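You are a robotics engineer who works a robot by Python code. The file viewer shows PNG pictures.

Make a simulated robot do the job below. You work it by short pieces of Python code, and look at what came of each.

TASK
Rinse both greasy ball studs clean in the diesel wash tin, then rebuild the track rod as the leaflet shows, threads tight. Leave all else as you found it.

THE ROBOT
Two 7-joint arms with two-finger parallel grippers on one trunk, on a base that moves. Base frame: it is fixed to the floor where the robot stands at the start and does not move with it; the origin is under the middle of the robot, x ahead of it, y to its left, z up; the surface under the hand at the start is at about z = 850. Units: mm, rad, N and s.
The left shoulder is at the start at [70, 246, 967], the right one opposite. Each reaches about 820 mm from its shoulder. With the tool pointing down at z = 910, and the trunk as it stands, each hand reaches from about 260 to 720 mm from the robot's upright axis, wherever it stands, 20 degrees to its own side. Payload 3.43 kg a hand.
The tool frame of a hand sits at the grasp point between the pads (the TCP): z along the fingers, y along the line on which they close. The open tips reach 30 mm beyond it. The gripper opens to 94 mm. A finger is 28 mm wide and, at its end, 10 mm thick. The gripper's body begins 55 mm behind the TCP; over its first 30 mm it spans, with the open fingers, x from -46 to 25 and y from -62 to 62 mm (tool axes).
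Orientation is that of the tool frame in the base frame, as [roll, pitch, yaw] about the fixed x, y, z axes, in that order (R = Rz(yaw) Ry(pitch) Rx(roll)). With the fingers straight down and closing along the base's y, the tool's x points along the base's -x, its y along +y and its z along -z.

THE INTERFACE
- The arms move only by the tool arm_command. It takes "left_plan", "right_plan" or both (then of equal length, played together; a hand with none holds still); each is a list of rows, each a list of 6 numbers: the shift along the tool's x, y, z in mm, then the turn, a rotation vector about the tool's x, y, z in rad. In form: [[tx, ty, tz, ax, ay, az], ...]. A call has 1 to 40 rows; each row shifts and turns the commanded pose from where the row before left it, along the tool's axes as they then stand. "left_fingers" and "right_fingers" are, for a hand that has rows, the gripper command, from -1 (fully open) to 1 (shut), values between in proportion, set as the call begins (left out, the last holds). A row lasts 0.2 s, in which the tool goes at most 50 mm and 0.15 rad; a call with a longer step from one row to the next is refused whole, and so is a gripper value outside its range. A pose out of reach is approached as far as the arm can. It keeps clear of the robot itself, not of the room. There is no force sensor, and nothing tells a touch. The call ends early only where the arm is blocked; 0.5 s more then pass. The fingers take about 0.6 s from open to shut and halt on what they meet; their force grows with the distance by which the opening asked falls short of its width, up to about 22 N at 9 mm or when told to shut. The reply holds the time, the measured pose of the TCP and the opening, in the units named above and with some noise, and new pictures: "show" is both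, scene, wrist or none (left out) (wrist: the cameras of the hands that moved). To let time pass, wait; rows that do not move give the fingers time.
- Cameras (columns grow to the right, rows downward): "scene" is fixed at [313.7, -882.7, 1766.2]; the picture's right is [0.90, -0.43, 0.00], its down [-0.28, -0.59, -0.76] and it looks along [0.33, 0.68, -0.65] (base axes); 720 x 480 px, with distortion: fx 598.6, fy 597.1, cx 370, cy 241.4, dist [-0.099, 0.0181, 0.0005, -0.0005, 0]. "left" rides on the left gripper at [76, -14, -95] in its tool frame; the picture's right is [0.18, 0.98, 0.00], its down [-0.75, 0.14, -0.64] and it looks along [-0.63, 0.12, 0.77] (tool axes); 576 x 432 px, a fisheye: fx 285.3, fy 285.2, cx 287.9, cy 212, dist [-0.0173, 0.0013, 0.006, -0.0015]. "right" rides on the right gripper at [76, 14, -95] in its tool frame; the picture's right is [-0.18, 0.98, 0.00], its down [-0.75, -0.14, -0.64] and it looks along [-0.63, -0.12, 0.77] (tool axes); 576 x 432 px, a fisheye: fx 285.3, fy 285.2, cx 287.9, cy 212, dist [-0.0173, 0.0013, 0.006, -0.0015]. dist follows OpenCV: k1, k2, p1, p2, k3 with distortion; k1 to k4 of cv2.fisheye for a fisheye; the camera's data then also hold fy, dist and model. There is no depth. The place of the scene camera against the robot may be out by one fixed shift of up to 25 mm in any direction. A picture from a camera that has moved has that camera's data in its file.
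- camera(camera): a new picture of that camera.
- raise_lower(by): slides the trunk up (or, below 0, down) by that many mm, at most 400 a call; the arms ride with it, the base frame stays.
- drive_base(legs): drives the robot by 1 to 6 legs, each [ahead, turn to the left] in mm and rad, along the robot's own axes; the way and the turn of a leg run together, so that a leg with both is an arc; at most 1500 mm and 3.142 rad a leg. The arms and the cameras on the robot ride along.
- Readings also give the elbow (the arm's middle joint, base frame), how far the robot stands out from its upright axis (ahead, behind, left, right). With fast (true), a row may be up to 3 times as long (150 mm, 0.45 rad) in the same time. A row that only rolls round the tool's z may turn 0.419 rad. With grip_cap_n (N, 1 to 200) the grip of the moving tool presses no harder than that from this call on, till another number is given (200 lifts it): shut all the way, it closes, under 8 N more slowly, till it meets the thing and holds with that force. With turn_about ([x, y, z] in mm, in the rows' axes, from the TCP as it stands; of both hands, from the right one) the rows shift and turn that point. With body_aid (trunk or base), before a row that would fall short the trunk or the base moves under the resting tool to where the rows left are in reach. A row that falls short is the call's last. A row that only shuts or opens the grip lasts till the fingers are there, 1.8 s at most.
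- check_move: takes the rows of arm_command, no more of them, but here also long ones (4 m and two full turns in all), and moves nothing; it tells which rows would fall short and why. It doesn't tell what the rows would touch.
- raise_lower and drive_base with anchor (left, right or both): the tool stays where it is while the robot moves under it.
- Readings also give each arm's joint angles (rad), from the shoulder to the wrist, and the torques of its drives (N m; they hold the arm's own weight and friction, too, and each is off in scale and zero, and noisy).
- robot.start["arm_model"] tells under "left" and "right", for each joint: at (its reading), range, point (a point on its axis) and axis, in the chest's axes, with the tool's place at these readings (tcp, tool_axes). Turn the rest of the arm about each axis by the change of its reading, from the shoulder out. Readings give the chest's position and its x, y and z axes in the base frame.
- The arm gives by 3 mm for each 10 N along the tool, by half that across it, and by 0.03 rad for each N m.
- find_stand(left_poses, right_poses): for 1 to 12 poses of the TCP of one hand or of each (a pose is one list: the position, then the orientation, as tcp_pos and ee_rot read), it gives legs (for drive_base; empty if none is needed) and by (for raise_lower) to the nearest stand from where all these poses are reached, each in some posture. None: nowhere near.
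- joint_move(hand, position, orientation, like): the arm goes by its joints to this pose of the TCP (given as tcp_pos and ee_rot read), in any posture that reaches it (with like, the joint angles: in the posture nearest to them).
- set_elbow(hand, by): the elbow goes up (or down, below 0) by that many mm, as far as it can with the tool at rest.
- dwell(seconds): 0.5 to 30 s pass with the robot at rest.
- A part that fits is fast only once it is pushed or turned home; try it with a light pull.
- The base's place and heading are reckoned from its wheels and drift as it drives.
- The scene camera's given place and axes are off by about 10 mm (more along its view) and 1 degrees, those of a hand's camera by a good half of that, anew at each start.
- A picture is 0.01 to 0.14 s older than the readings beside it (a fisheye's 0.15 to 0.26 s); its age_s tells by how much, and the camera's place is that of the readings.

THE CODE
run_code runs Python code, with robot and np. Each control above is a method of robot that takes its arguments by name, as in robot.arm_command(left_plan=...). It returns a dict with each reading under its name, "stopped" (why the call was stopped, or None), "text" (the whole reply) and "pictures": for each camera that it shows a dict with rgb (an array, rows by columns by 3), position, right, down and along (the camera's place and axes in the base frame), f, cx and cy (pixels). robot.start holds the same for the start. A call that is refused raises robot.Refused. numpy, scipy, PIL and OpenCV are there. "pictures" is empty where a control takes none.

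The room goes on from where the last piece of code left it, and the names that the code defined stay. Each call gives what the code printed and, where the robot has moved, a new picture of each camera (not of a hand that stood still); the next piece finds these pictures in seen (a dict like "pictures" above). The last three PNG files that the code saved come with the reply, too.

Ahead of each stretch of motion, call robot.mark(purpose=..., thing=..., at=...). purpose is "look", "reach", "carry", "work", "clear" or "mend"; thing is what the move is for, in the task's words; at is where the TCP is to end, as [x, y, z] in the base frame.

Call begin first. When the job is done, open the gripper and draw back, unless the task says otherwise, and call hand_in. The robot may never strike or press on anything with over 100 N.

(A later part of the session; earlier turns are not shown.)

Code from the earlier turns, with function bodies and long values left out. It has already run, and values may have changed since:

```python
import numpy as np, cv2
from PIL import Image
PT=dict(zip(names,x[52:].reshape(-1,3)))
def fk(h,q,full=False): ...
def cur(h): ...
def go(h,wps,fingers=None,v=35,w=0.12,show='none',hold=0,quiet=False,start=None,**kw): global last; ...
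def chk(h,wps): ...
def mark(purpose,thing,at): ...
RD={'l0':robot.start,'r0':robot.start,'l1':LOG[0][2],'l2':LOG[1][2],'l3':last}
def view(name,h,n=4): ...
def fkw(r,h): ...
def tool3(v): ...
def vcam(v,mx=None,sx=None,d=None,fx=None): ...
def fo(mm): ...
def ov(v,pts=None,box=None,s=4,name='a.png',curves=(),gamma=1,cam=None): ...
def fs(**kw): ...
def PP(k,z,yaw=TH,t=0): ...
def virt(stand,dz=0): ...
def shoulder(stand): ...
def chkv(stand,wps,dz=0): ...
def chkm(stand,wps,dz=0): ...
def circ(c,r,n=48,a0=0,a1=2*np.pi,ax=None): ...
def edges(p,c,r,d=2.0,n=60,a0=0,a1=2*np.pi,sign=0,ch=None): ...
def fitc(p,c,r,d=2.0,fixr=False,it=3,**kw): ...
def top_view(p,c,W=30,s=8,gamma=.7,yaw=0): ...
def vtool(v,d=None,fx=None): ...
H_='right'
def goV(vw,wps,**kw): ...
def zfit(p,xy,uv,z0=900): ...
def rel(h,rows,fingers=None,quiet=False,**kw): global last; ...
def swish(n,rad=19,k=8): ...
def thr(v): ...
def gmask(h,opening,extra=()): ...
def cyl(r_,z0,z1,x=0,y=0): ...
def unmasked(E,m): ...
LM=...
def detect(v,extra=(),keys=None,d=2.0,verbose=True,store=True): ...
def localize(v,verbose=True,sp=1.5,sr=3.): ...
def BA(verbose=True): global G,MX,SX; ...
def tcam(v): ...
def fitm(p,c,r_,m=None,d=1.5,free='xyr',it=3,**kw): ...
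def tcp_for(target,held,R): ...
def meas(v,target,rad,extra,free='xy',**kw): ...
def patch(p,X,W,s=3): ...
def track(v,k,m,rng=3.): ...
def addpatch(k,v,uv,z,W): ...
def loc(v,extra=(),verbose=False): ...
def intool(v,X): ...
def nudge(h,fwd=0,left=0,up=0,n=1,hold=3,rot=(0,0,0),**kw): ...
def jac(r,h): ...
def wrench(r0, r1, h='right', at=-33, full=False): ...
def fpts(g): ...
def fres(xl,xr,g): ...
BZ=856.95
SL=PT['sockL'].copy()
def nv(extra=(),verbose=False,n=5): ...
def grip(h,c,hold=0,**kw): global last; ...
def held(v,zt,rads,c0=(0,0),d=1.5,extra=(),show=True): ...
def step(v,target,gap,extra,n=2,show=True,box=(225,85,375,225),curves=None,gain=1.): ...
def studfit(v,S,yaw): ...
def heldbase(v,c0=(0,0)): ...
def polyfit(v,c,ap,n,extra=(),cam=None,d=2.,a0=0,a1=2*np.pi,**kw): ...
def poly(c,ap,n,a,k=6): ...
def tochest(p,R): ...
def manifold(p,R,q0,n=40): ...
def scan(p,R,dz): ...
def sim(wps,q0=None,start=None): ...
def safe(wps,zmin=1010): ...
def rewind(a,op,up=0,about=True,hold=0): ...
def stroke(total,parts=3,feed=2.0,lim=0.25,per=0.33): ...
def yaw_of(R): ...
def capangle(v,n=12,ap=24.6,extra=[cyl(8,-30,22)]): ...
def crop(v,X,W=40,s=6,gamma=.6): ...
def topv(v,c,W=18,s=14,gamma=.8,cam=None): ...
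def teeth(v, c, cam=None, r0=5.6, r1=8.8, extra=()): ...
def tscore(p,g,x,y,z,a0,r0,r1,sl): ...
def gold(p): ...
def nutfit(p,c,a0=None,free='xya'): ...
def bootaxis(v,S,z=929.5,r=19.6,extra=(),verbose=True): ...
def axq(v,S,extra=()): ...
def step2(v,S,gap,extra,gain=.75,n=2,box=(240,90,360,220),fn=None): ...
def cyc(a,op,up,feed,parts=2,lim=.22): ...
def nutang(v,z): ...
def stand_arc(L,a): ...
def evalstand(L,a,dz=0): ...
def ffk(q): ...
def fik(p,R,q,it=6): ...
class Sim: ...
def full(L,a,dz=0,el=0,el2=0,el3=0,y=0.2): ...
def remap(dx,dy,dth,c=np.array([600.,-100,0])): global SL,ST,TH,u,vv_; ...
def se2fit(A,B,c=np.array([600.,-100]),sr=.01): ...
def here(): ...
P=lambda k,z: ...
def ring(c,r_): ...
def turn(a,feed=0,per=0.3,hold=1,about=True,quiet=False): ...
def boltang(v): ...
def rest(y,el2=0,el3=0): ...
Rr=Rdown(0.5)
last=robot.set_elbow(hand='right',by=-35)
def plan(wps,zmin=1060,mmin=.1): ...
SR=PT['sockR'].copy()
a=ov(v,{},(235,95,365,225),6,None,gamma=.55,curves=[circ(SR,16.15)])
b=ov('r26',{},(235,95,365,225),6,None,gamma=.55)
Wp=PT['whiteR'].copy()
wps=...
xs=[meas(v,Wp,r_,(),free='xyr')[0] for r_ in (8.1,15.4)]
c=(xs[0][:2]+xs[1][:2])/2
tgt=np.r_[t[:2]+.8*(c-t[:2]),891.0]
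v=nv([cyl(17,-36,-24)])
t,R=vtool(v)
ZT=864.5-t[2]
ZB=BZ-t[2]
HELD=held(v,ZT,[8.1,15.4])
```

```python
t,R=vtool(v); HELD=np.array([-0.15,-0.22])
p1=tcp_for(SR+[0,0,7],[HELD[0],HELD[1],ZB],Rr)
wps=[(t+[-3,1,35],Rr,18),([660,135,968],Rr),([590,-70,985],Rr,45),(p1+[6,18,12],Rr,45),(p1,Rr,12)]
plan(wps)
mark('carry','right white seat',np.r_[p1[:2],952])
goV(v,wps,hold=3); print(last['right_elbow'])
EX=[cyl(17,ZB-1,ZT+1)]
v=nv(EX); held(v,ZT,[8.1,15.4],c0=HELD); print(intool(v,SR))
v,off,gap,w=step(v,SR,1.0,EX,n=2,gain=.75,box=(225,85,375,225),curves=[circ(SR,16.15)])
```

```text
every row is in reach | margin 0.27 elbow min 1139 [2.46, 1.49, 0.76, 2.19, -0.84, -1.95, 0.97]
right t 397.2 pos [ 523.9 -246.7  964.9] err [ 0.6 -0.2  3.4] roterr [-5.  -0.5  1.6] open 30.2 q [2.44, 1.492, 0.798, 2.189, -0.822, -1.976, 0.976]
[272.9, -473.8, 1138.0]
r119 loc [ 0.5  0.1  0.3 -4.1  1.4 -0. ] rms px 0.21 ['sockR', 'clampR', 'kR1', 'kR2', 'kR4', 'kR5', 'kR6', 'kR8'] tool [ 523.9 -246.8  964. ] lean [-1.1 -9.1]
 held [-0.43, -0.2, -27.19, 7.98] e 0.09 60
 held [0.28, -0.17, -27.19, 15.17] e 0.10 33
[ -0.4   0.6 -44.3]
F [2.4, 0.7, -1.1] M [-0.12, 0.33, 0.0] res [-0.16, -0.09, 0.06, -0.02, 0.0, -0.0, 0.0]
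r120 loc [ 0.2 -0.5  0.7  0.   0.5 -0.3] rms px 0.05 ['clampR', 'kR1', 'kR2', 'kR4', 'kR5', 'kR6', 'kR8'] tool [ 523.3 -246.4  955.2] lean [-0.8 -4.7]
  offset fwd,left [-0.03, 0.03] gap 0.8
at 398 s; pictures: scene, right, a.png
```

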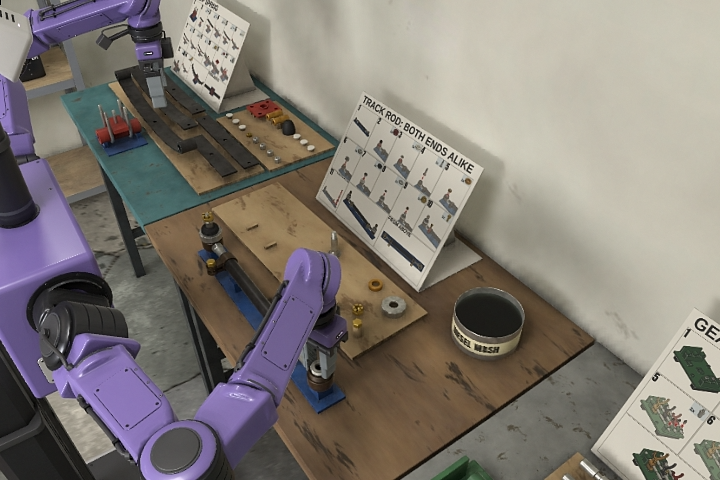

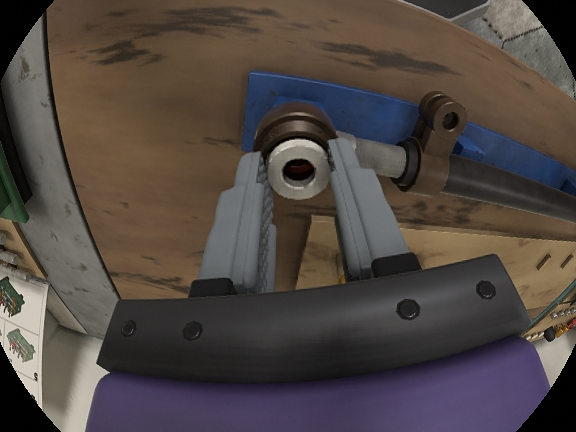

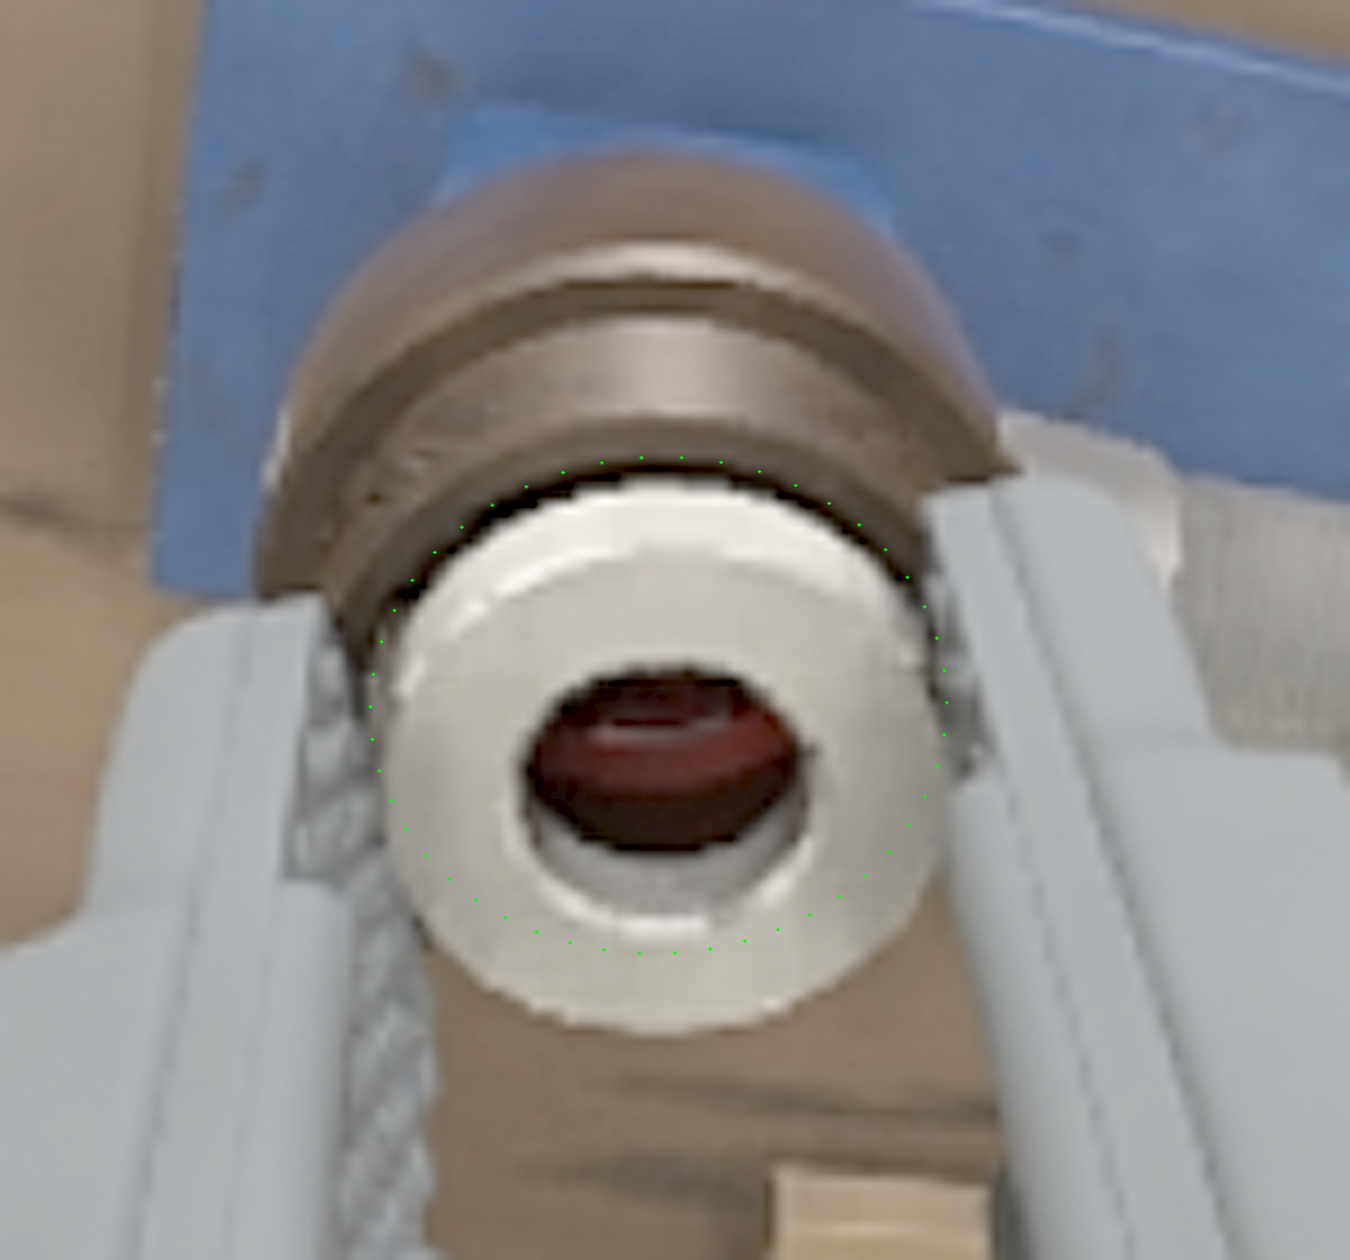

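```python
v,off,gap,w=step(v,SR,-2.4,EX,n=1,gain=.5,box=(225,85,375,225),curves=[circ(SR,16.15)])
h=held(v,ZT,[8.1,15.4],c0=HELD)
if np.linalg.norm(off)<.55 and gap<-1.2 and np.linalg.norm(h-HELD)<.4:
    mark('clear','right white seat',[523.3,-246.6,952])
    grip(H_,fo(45),hold=3)
    v=nv()
    a=ov(v,{},(235,95,365,225),6,None,gamma=.7,curves=[circ(SR,16.15)]); b=ov('r33',{},(235,95,365,225),6,None,gamma=.7)
    Image.fromarray(np.hstack([a,b])).save('a.png')
```

```text
F [0.6, -0.5, 3.3] M [0.05, 0.17, -0.01] res [-0.14, -0.04, 0.06, -0.02, 0.0, -0.0, 0.0]
r121 loc [-0.2 -0.4  0.6 -0.4  0.6  0.6] rms px 0.05 ['clampR', 'kR1', 'kR2', 'kR4', 'kR5', 'kR6', 'kR8'] tool [ 523.3 -246.3  952.3] lean [ 0.4 -2.6]
  offset fwd,left [-0.1, -0.16] gap -2.1
 held [-0.42, -0.18, -27.19, 7.98] e 0.10 60
 held [0.3, -0.37, -27.19, 15.19] e 0.12 37
open 45.1 [524.2, -247.3, 950.4] None
r122 loc [ 0.2 -0.   0.6 -2.  -0.6 -0.5] rms px 0.13 ['sockR', 'clampR', 'kR1', 'kR2', 'kR4', 'kR6', 'kR8'] tool [ 523.3 -246.   951. ] lean [ 0.4 -4.3]
at 400 s; pictures: scene, right, a.png
```

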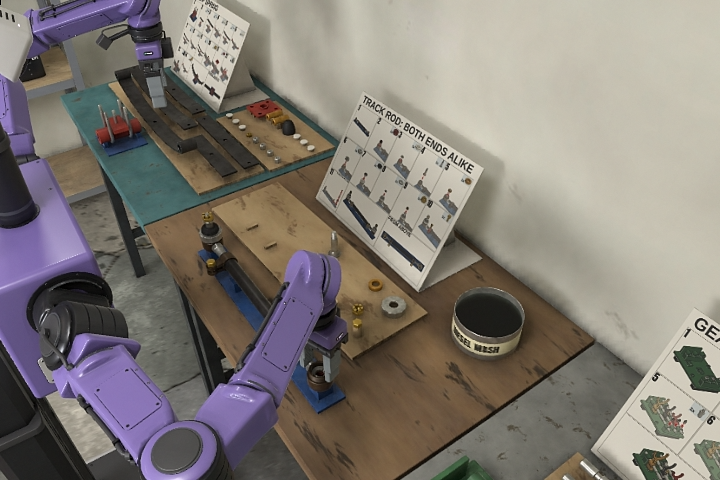

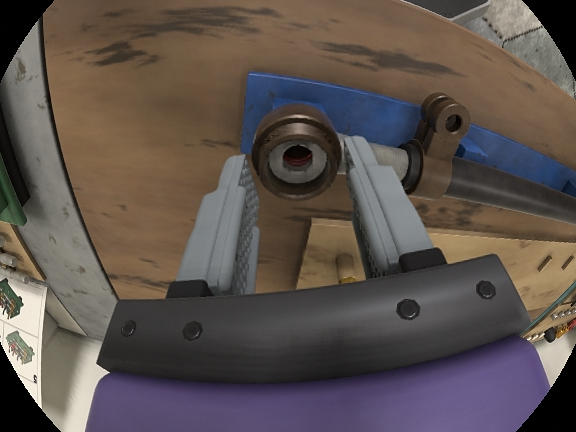

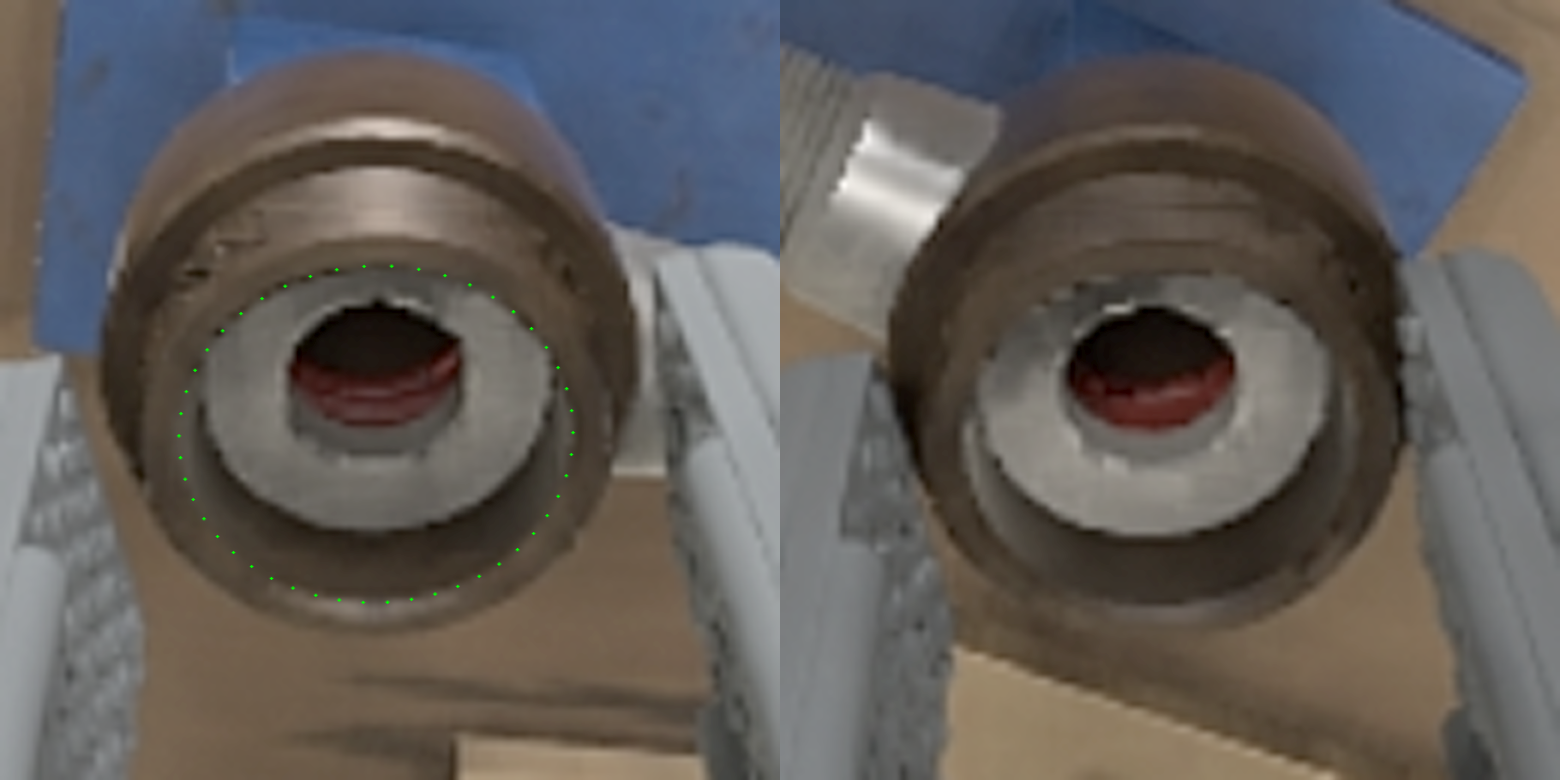

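```python
cs=[]
for w in ['r117','r118']:
    x,e,E=fitm(vcam(w),np.r_[PT['stud2'][:2],924.1],4.55,None,d=2.5,free='xy'); print(x,e,len(E)); cs.append(x[:2])
    x,e,E=fitm(vcam(w),np.r_[PT['stud2'][:2],860.5],14.6,None,d=2.5,free='xy',a0=.5+1,a1=.5+4.5); print(x,e,len(E)); cs.append(x[:2])
S2=np.r_[np.median(cs,0),922.2]; print(S2)
wps=[([524,-244,975],Rr,20),([610,-70,992],Rr,45),([S2[0]-7,S2[1]-14,975],Rr,45),(np.r_[S2[:2],964],Rr,12)]
plan(wps)
mark('reach','right ball stud',np.r_[S2[:2],939])
go(H_,wps,fingers=fo(32),hold=3)
v=nv(verbose=False); a,b=studfit(v,S2,0.5); print(intool(v,a[:3]),intool(v,b[:3]))
x,e,E=fitm(vcam(v),np.r_[S2[:2],924.1],4.55,None,d=1.5,free='xy'); print(x,e,len(E))
```

```text
[696.6  86.6 924.1   4.5] 0.08928148372410716 50
[697.6  86.3 860.5  14.6] 0.08665577104143285 60
[696.7  86.6 924.1   4.5] 0.10188749602624636 56
[697.7  86.1 860.5  14.6] 0.09641028606046476 59
[697.1  86.5 922.2]
every row is in reach | margin 0.33 elbow min 1141 [1.89, 0.09, 1.06, 0.95, -0.52, -1.68, 0.88]
right t 403.8 pos [699.6  86.9 963.5] err [ 2.5  0.4 -0.5] roterr [-2.3 -1.2 -0.4] open 32.1 q [1.876, 0.089, 1.091, 0.93, -0.538, -1.7, 0.897]
r123 loc [-1.3  0.7  0.3 -1.2  0.5  1.7] rms px 0.29 ['washR', 'orR', 'capR'] tool [697.2  88.2 964.2] lean [ 0.2 -3.6]
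top [696.12, 86.41, 922.2, 5.9] 0.31 55
base [697.56, 86.9, 860.5, 14.6] 0.1 59
[ -1.8  -0.9 -42. ] [  -0.2   -0.9 -103.7]
[696.8  86.7 924.1   4.5] 0.182822946478713 55
at 404 s; pictures: scene, right, a.png
```

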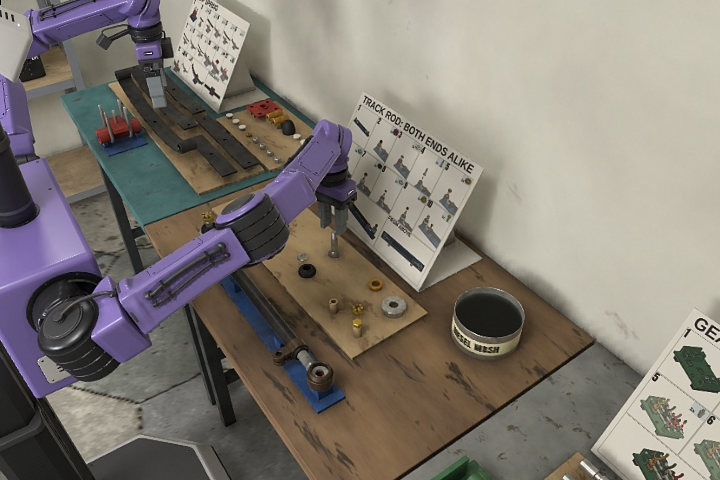

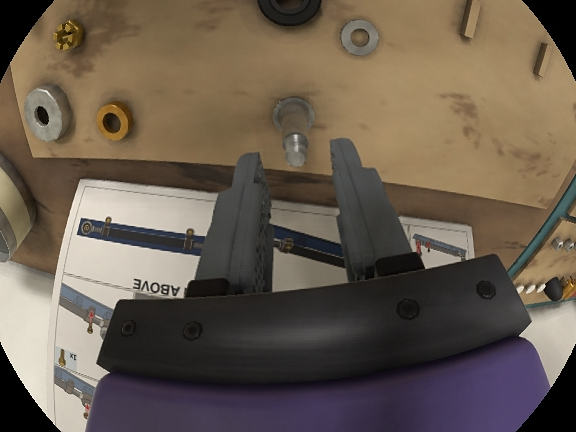

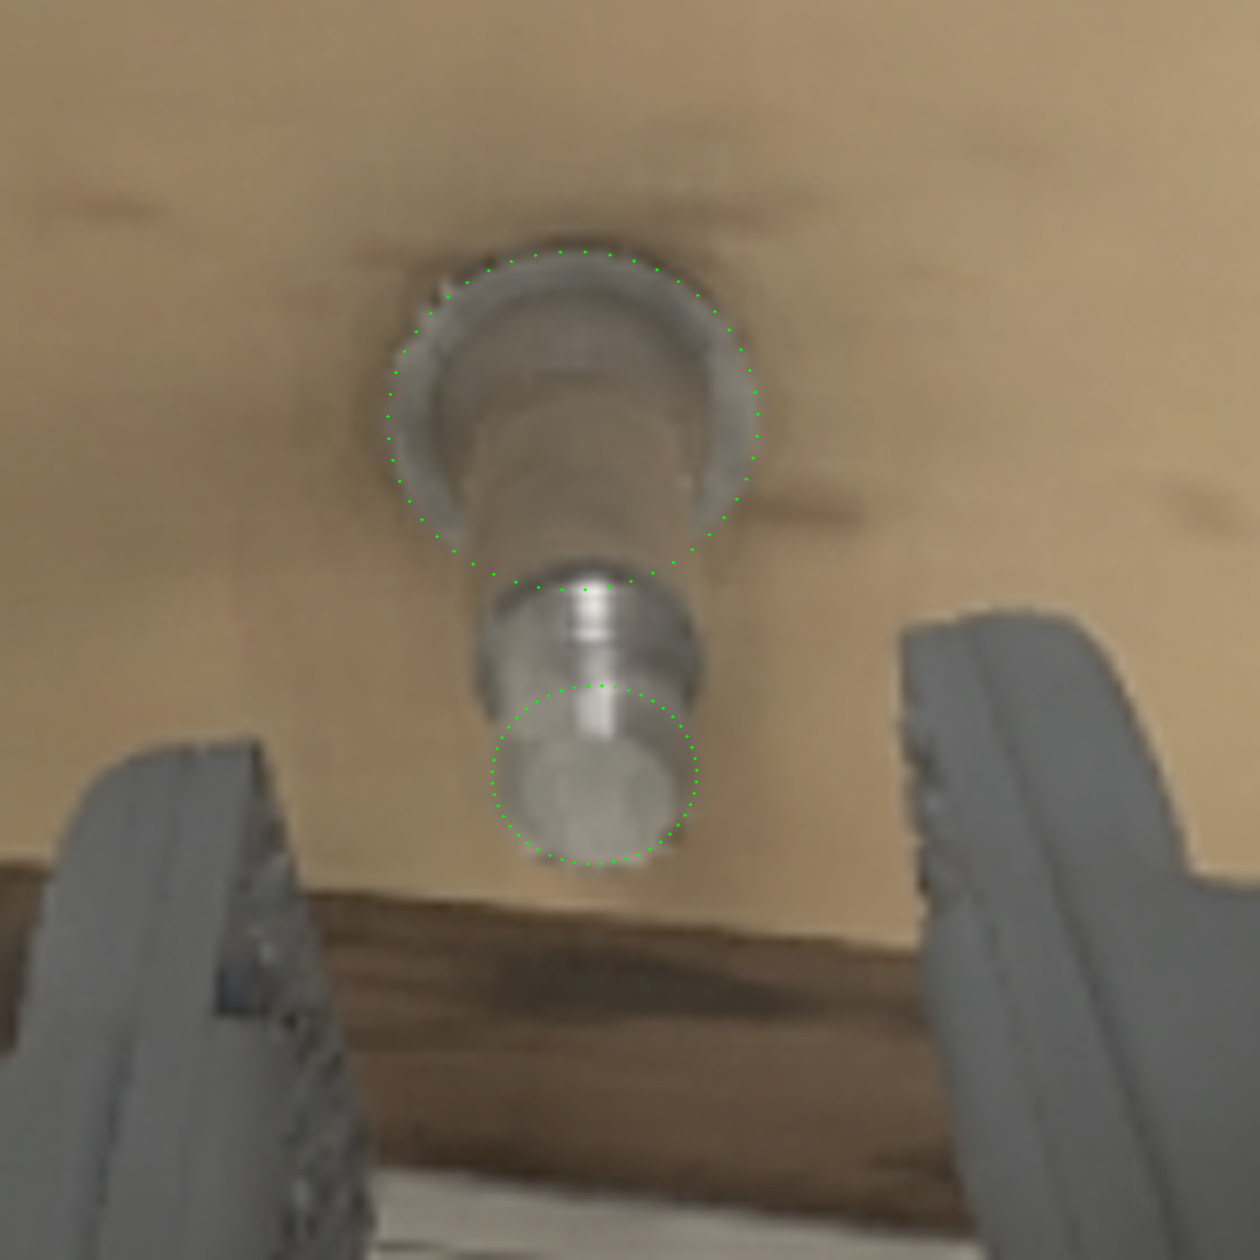

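```python
t,R=vtool(v); c=np.array([697.2,86.7]); tgt=np.r_[t[:2]+.85*(c-t[:2]),939.0]
goV(v,[(tgt,Rr,12)],fingers=fo(22),hold=2)
grip(H_,1,hold=2)
v=nv([cyl(16,-84,-10)]); t,R=vtool(v); print(t)
ZT=924.1-t[2]; ZB=BZ-t[2]
hb=heldbase(v); x,e,E=fitm(tcam(v),[0,0,ZT],4.55,None,d=1.5,free='xy',a0=-1.2,a1=1.2); print(x,e,len(E)); print(hb,ZT,ZB)
ov(v,{},(245,90,355,220),8,gamma=.8,curves=[circ(np.r_[hb,ZB+3.5],14.6),circ(np.r_[hb,ZT],4.55)],cam=tcam(v))
```

```text
right t 404.8 pos [698.2  86.8 940.2] err [ 1.  -0.1  1.2] roterr [-5.  -0.5  1.6] open 22.2 q [1.845, 0.089, 1.066, 0.944, -0.571, -1.639, 0.878]
open 10.9 [698.2, 86.7, 940.1] None
r124 loc [-1.1 -0.3  0.1 -1.2  0.4  1.1] rms px 0.34 ['washR', 'orR', 'capR'] tool [696.7  87.5 938.9] lean [2.9 3.1]
[696.7  87.5 938.9]
 base [0.29, -0.61, -78.46, 14.6] 0.09 54
[ -0.5  -0.8 -14.8   4.5] 0.21929503747613222 56
[ 0.3 -0.6] -14.806098526307323 -81.9560985263073
at 406 s; pictures: scene, right, a.png
```

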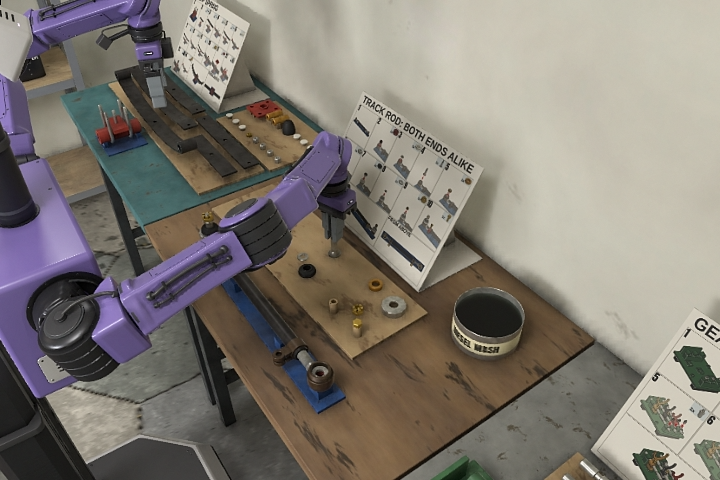

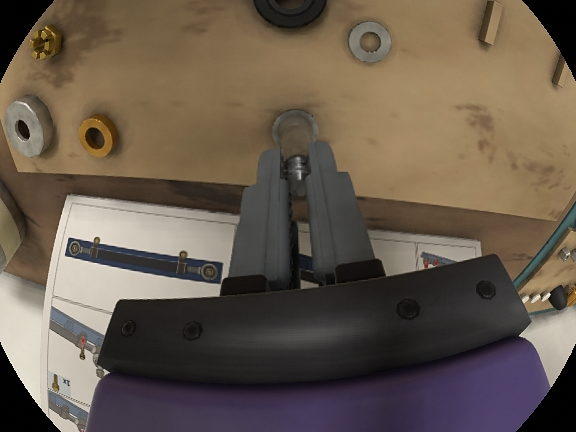

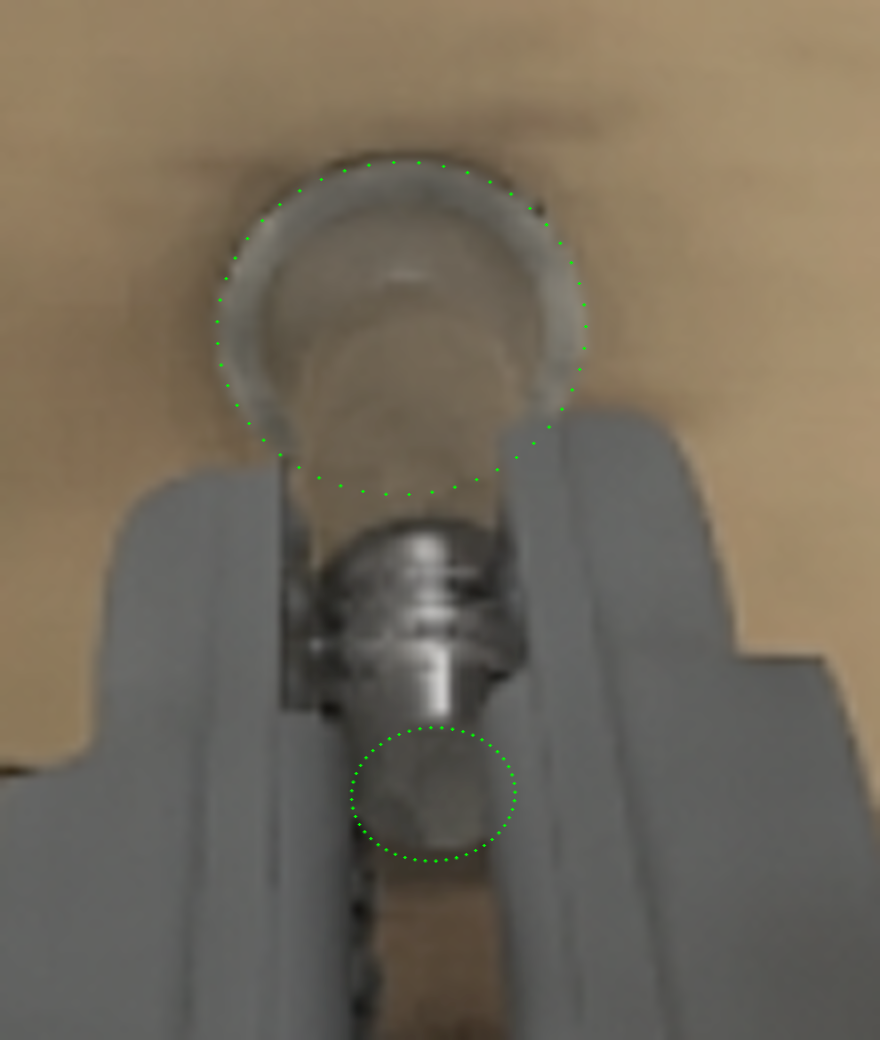

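```python
HELD=hb.copy()
p1=tcp_for(SR+[0,0,10],[HELD[0],HELD[1],ZB],Rr)
wps=[(t+[-3,-2,30],Rr,15),([665,40,1010],Rr),([580,-120,1030],Rr,40),(p1+[8,18,10],Rr),(p1,Rr,10)]
plan(wps)
mark('carry','right ball stud',np.r_[p1[:2],991])
goV(v,wps,hold=3); print(last['right_elbow'])
EX=[cyl(16,ZB-1,ZB+8),cyl(10,ZB,ZT)]
v=nv(EX); hb=heldbase(v,HELD); print(intool(v,SR))
ov(v,{},(235,70,365,210),8,gamma=.7,curves=[circ(np.r_[hb,ZB+3.5],14.6),circ(intool(v,SR),16.15)],cam=tcam(v))
```

```text
every row is in reach | margin 0.36 elbow min 1150 [2.57, 1.46, 0.8, 2.16, -0.64, -2.11, 1.05]
right t 409.9 pos [ 523.9 -245.8 1012.4] err [1.2 0.6 0.7] roterr [-1.   5.2 -7.4] open 10.9 q [2.548, 1.457, 0.827, 2.157, -0.63, -2.121, 1.066]
[278.3, -469.2, 1147.9]
r125 loc [ 0.  -0.2  0.5  0.   1.1 -0.2] rms px 0.12 ['clampR', 'kR1', 'kR2', 'kR3', 'kR4', 'kR5', 'kR6', 'kR7', 'kR8'] tool [ 522.5 -245.7 1013.1] lean [-6.6 -1.3]
 base [-0.91, -0.46, -78.46, 14.6] 0.2 60
[  0.7  -1.6 -93.4]
at 410 s; pictures: scene, right, a.png
```

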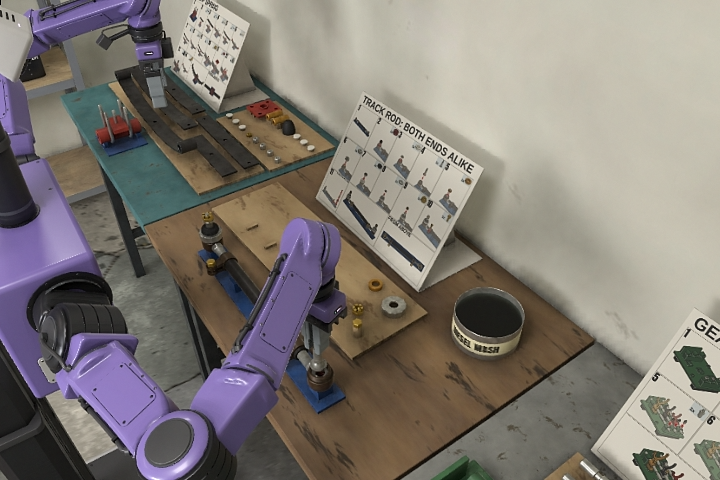

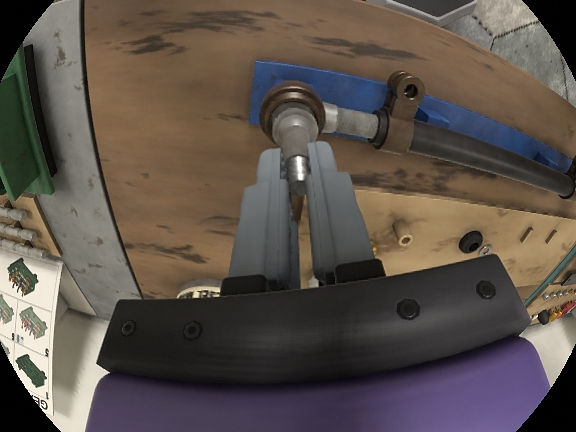

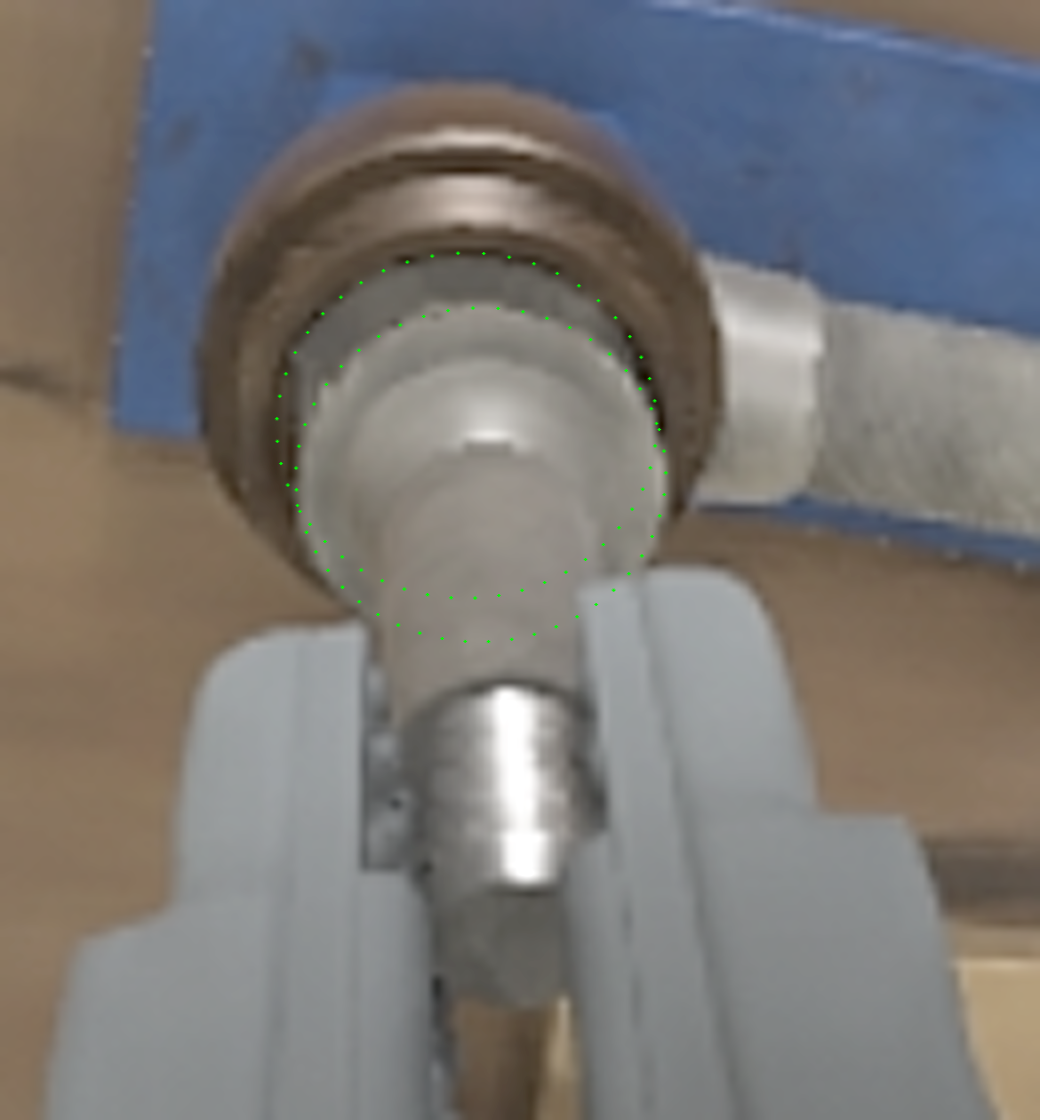

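```python
ZB0=ZB; ZB=BZ-vtool('r35')[0][2]
for w in ['r35','r36','r37','r38','r39']:
    h=heldbase(w); print(w,'socket in tool',intool(w,SL))
ZB=ZB0
Image.fromarray(np.hstack([ov(w,{},(255,85,345,205),7,None,gamma=.7) for w in ['r36',v]])).save('a.png')
```

```text
base [0.08, 0.23, -76.54, 14.6] 0.2 54
r35 socket in tool [-80.3  76.6 -16.9]
 base [1.04, 0.04, -76.54, 14.6] 0.1 55
r36 socket in tool [  0.7  -0.6 -90.2]
 base [1.03, 0.0, -76.54, 14.6] 0.11 56
r37 socket in tool [ -0.2   0.3 -81.7]
 base [1.77, 0.33, -76.54, 14.6] 0.2 52
r38 socket in tool [  1.3   1.1 -72. ]
 base [1.43, -0.09, -76.54, 14.6] 0.19 54
r39 socket in tool [ -0.   -0.2 -69.1]
at 410 s; pictures: a.png
```

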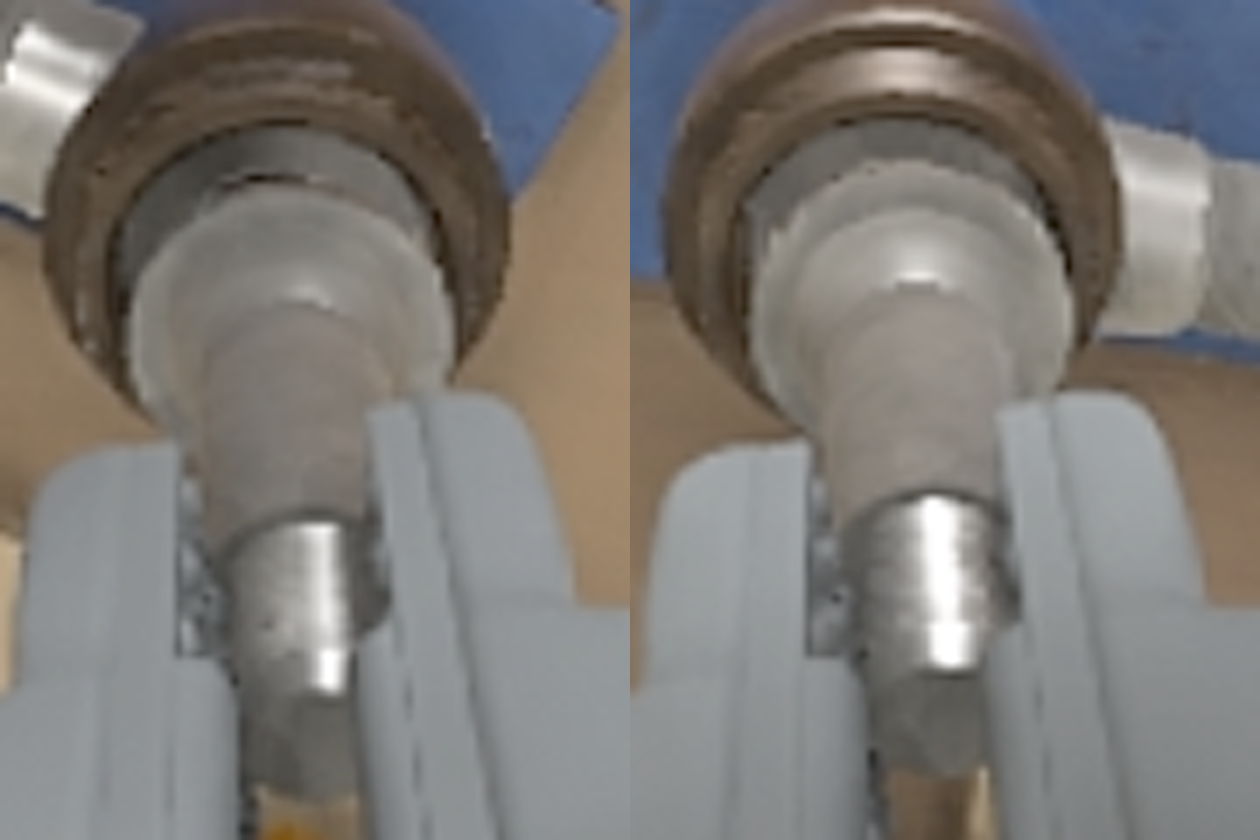

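```python
HELD=np.array([-0.7,-0.5])
v,off,gap,w=step(v,SR,0.5,EX,n=2,gain=.8,box=(235,70,365,210),curves=[circ(SR,16.15)]); heldbase(v,HELD); rfree=last
if np.linalg.norm(off)<1.2:
    v,off,gap,w=step(v,SR,-12.5,EX,n=4,gain=.7,box=(235,70,365,210),curves=[circ(SR,16.15)]); heldbase(v,HELD)
```

```text
F [3.4, -0.5, 0.0] M [0.2, 0.87, -0.0] res [-0.58, -0.22, 0.22, -0.09, 0.02, -0.01, 0.0]
r126 loc [ 0.3  1.1  0.7 -0.2  0.1 -0.8] rms px 0.06 ['clampR', 'kR1', 'kR2', 'kR3', 'kR4', 'kR5', 'kR6', 'kR7', 'kR8'] tool [ 522.3 -246.8 1001.6] lean [-6.5 -0.4]
  offset fwd,left [2.01, -0.16] gap -0.1
 base [-0.73, -0.39, -78.46, 14.6] 0.11 60
at 411 s; pictures: scene, right, a.png
```

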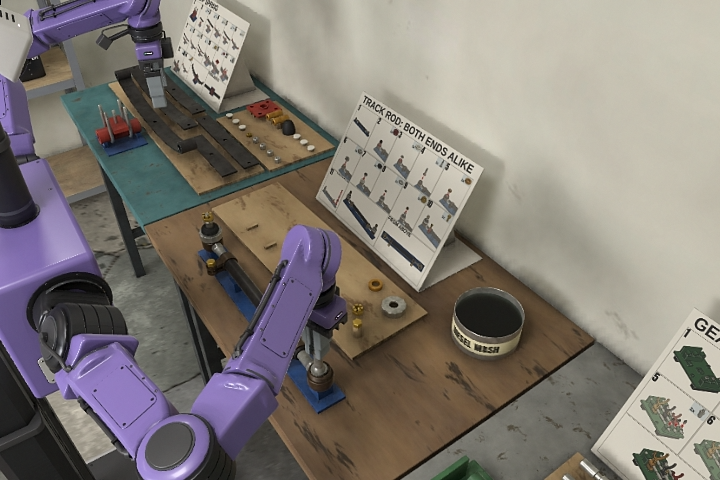

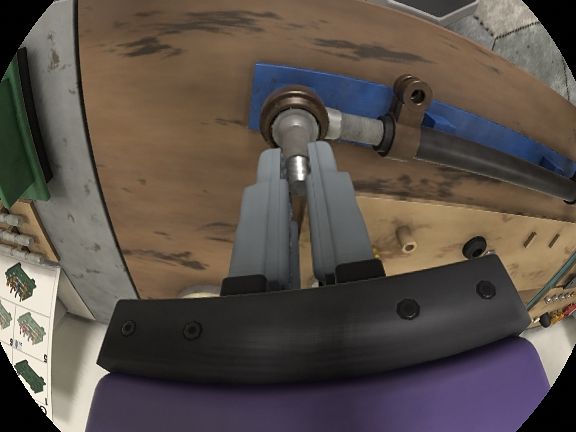

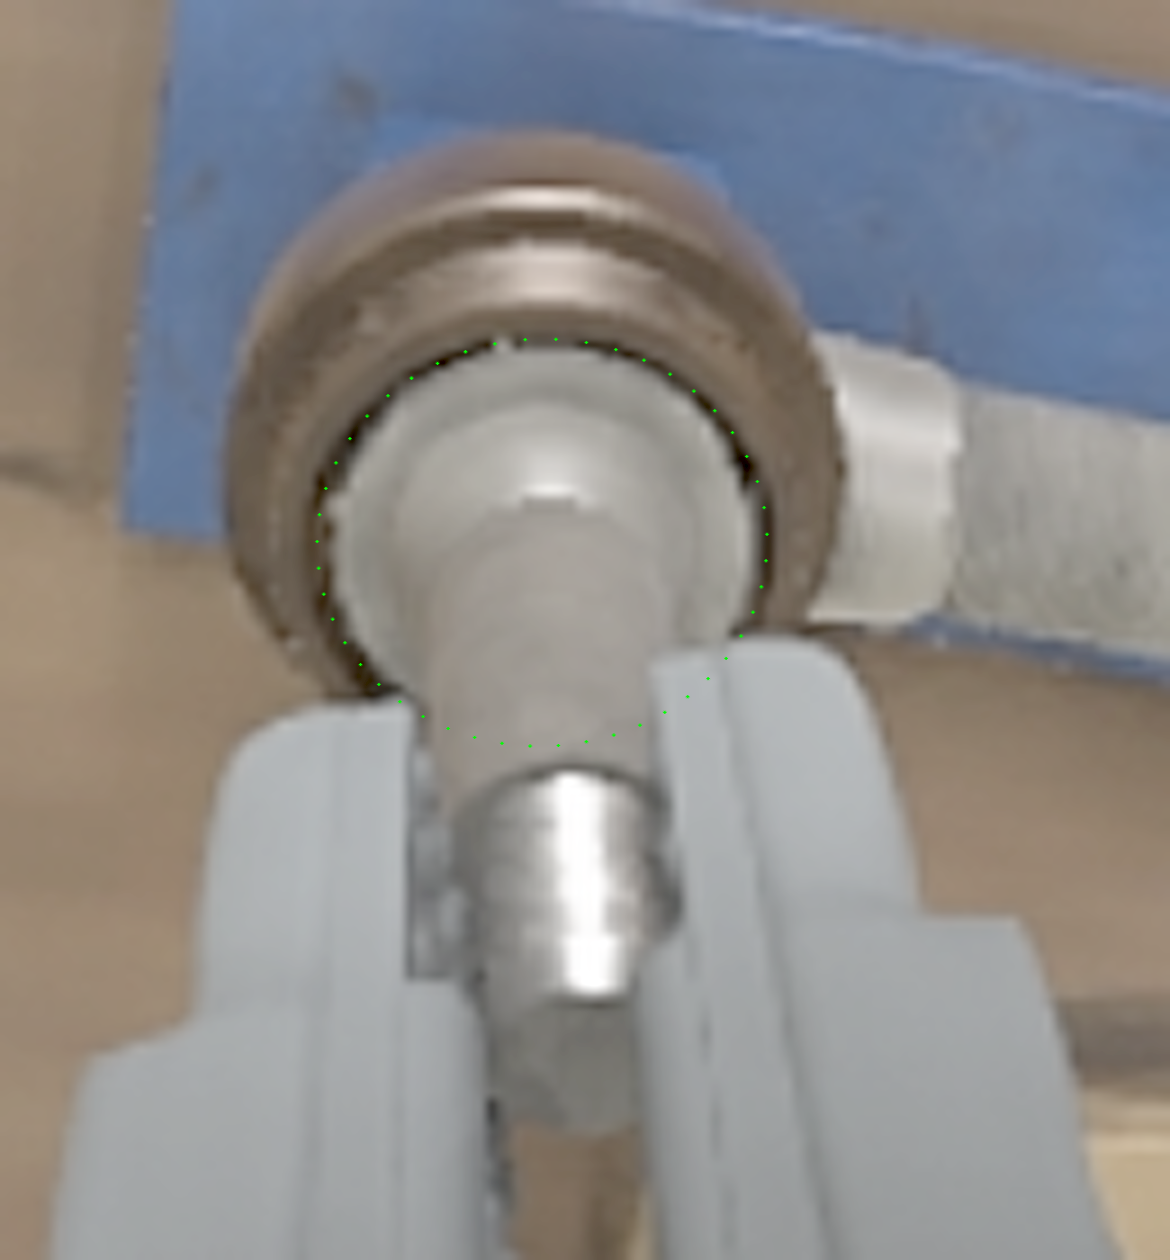

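```python
r0=last
rel(H_,[[-1.6,-.1,0,0,0,0],[0,0,1.5,0,0,0],[0,0,2,0,0,0]]+[[0]*6]*3,quiet=True); wrench(r0,last,at=ZB)
v=nv(EX); q=intool(v,SR); off=q[:2]-HELD; gap=ZB-q[2]; print(off,gap); rfree=last
if np.linalg.norm(off)<1.3 and gap<-2:
    v,off,gap,w=step(v,SR,-13,EX,n=3,gain=.6,box=(235,70,365,210),curves=[circ(SR,16.15)]); heldbase(v,HELD)
else: ov(v,{},(235,70,365,210),8,gamma=.7,curves=[circ(SR,16.15)])
```

```text
F [0.1, -0.3, 0.3] M [0.02, 0.07, -0.0] res [0.32, -0.05, -0.15, -0.01, 0.0, 0.0, -0.0]
r127 loc [ 0.4  0.   1.  -0.6  0.5 -0.3] rms px 0.08 ['clampR', 'kR1', 'kR2', 'kR4', 'kR5', 'kR6', 'kR7', 'kR8'] tool [ 524.4 -246.5  998.9] lean [-6.2 -1.7]
[0.  0.7] -2.7755035316912853
F [-1.8, -2.2, 7.9] M [0.35, -0.08, -0.02] res [0.11, 0.05, -0.05, -0.02, 0.0, 0.0, -0.0]
r128 loc [-0.2  0.6  0.6 -1.   0.5 -0.2] rms px 0.06 ['clampR', 'kR1', 'kR2', 'kR4', 'kR5', 'kR6', 'kR7', 'kR8'] tool [ 524.2 -245.4  991.1] lean [-3.8 -3.2]
  offset fwd,left [-0.47, -0.24] gap -10.6
 base [0.25, -0.52, -78.46, 14.6] 0.17 51
at 414 s; pictures: scene, right, a.png
```

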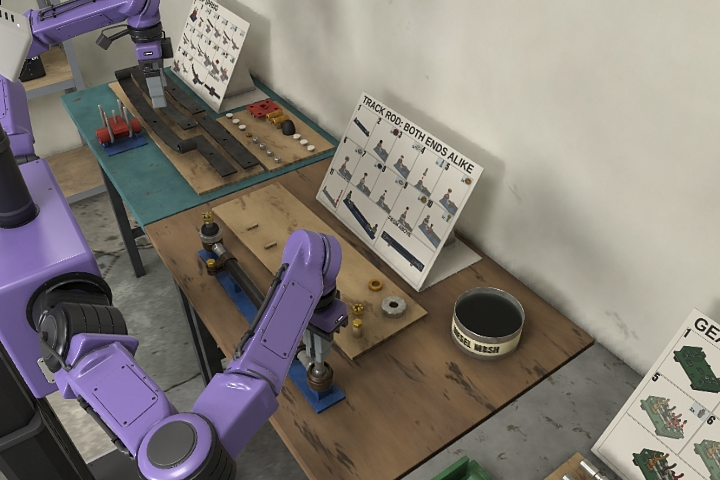

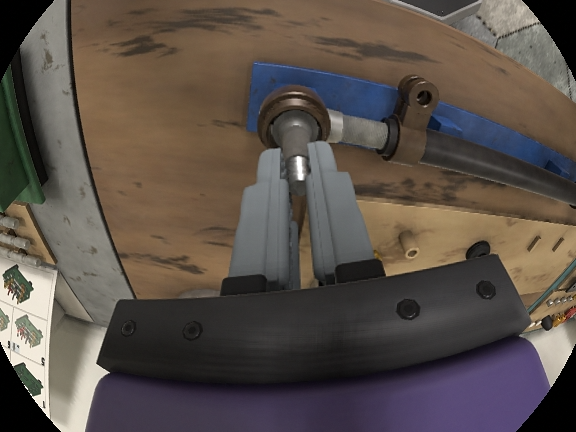

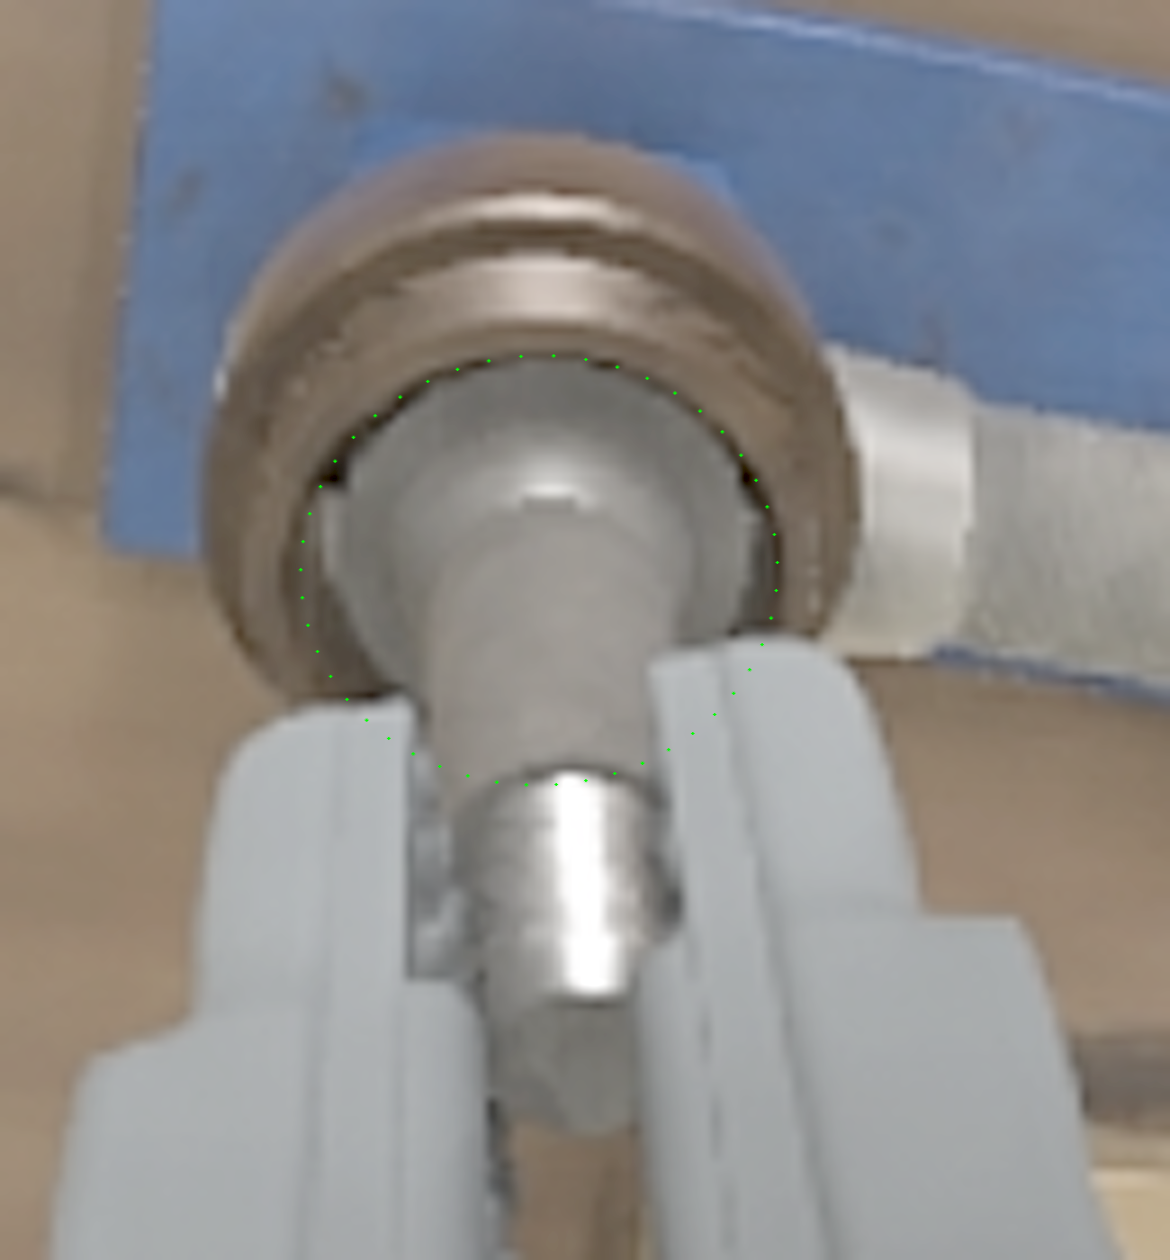

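```python
for w in ['r38','r39','r40','r41','r42']:
    print(w,np.round(vtool(w)[0],1),RD[w]['right_opening'],end=' '); wrench(RD['r37'],RD[w],at=-80)
for w in ['r47','r48','r49']:
    print(w,np.round(vtool(w)[0],1),RD[w]['right_opening'],end=' '); wrench(RD['r47'],RD[w],at=-35)
Image.fromarray(np.hstack([ov(w,{},(235,95,365,255),5,None,gamma=.7) for w in ['r42','r48','r49']])).save('a.png')
```

```text
r38 [449.4 205.6 991.8] 10.9 F [-0.3, -0.4, -0.8] M [0.13, -0.12, -0.01] res [-0.28, 0.14, 0.16, 0.01, -0.0, -0.01, 0.0]
r39 [449.2 207.4 988.9] 10.9 F [0.3, -1.0, 6.5] M [0.12, 0.14, -0.02] res [-0.11, 0.04, 0.05, -0.01, 0.0, -0.01, 0.0]
r40 [448.8 207.2 988.9] 10.9 F [1.3, -2.5, 17.4] M [0.25, 0.17, -0.02] res [0.3, -0.07, -0.17, -0.01, 0.0, 0.02, -0.0]
r41 [449.  207.8 990.5] 10.9 F [-0.2, -0.8, -0.5] M [0.15, 0.01, -0.02] res [-0.2, 0.1, 0.11, 0.0, 0.0, -0.01, 0.0]
r42 [449.1 207.1 987.9] 43.7 F [-0.3, -0.7, 0.7] M [0.15, -0.05, -0.02] res [-0.31, 0.15, 0.17, 0.01, -0.0, -0.01, 0.0]
r47 [449.8 206.9 960.2] 29.5 F [0.0, 0.0, 0.0] M [0.0, 0.0, 0.0] res [0.0, 0.0, 0.0, 0.0, 0.0, 0.0, 0.0]
r48 [449.9 207.  952.8] 29.5 F [-0.4, -0.3, -0.3] M [0.02, -0.08, -0.01] res [0.05, 0.0, -0.02, 0.01, -0.0, 0.0, -0.0]
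r49 [450.  207.2 952.6] 62.4 F [-0.4, -1.3, -0.4] M [0.27, -0.08, 0.0] res [-0.22, 0.14, 0.12, 0.01, -0.0, -0.01, 0.0]
at 414 s; pictures: a.png
```

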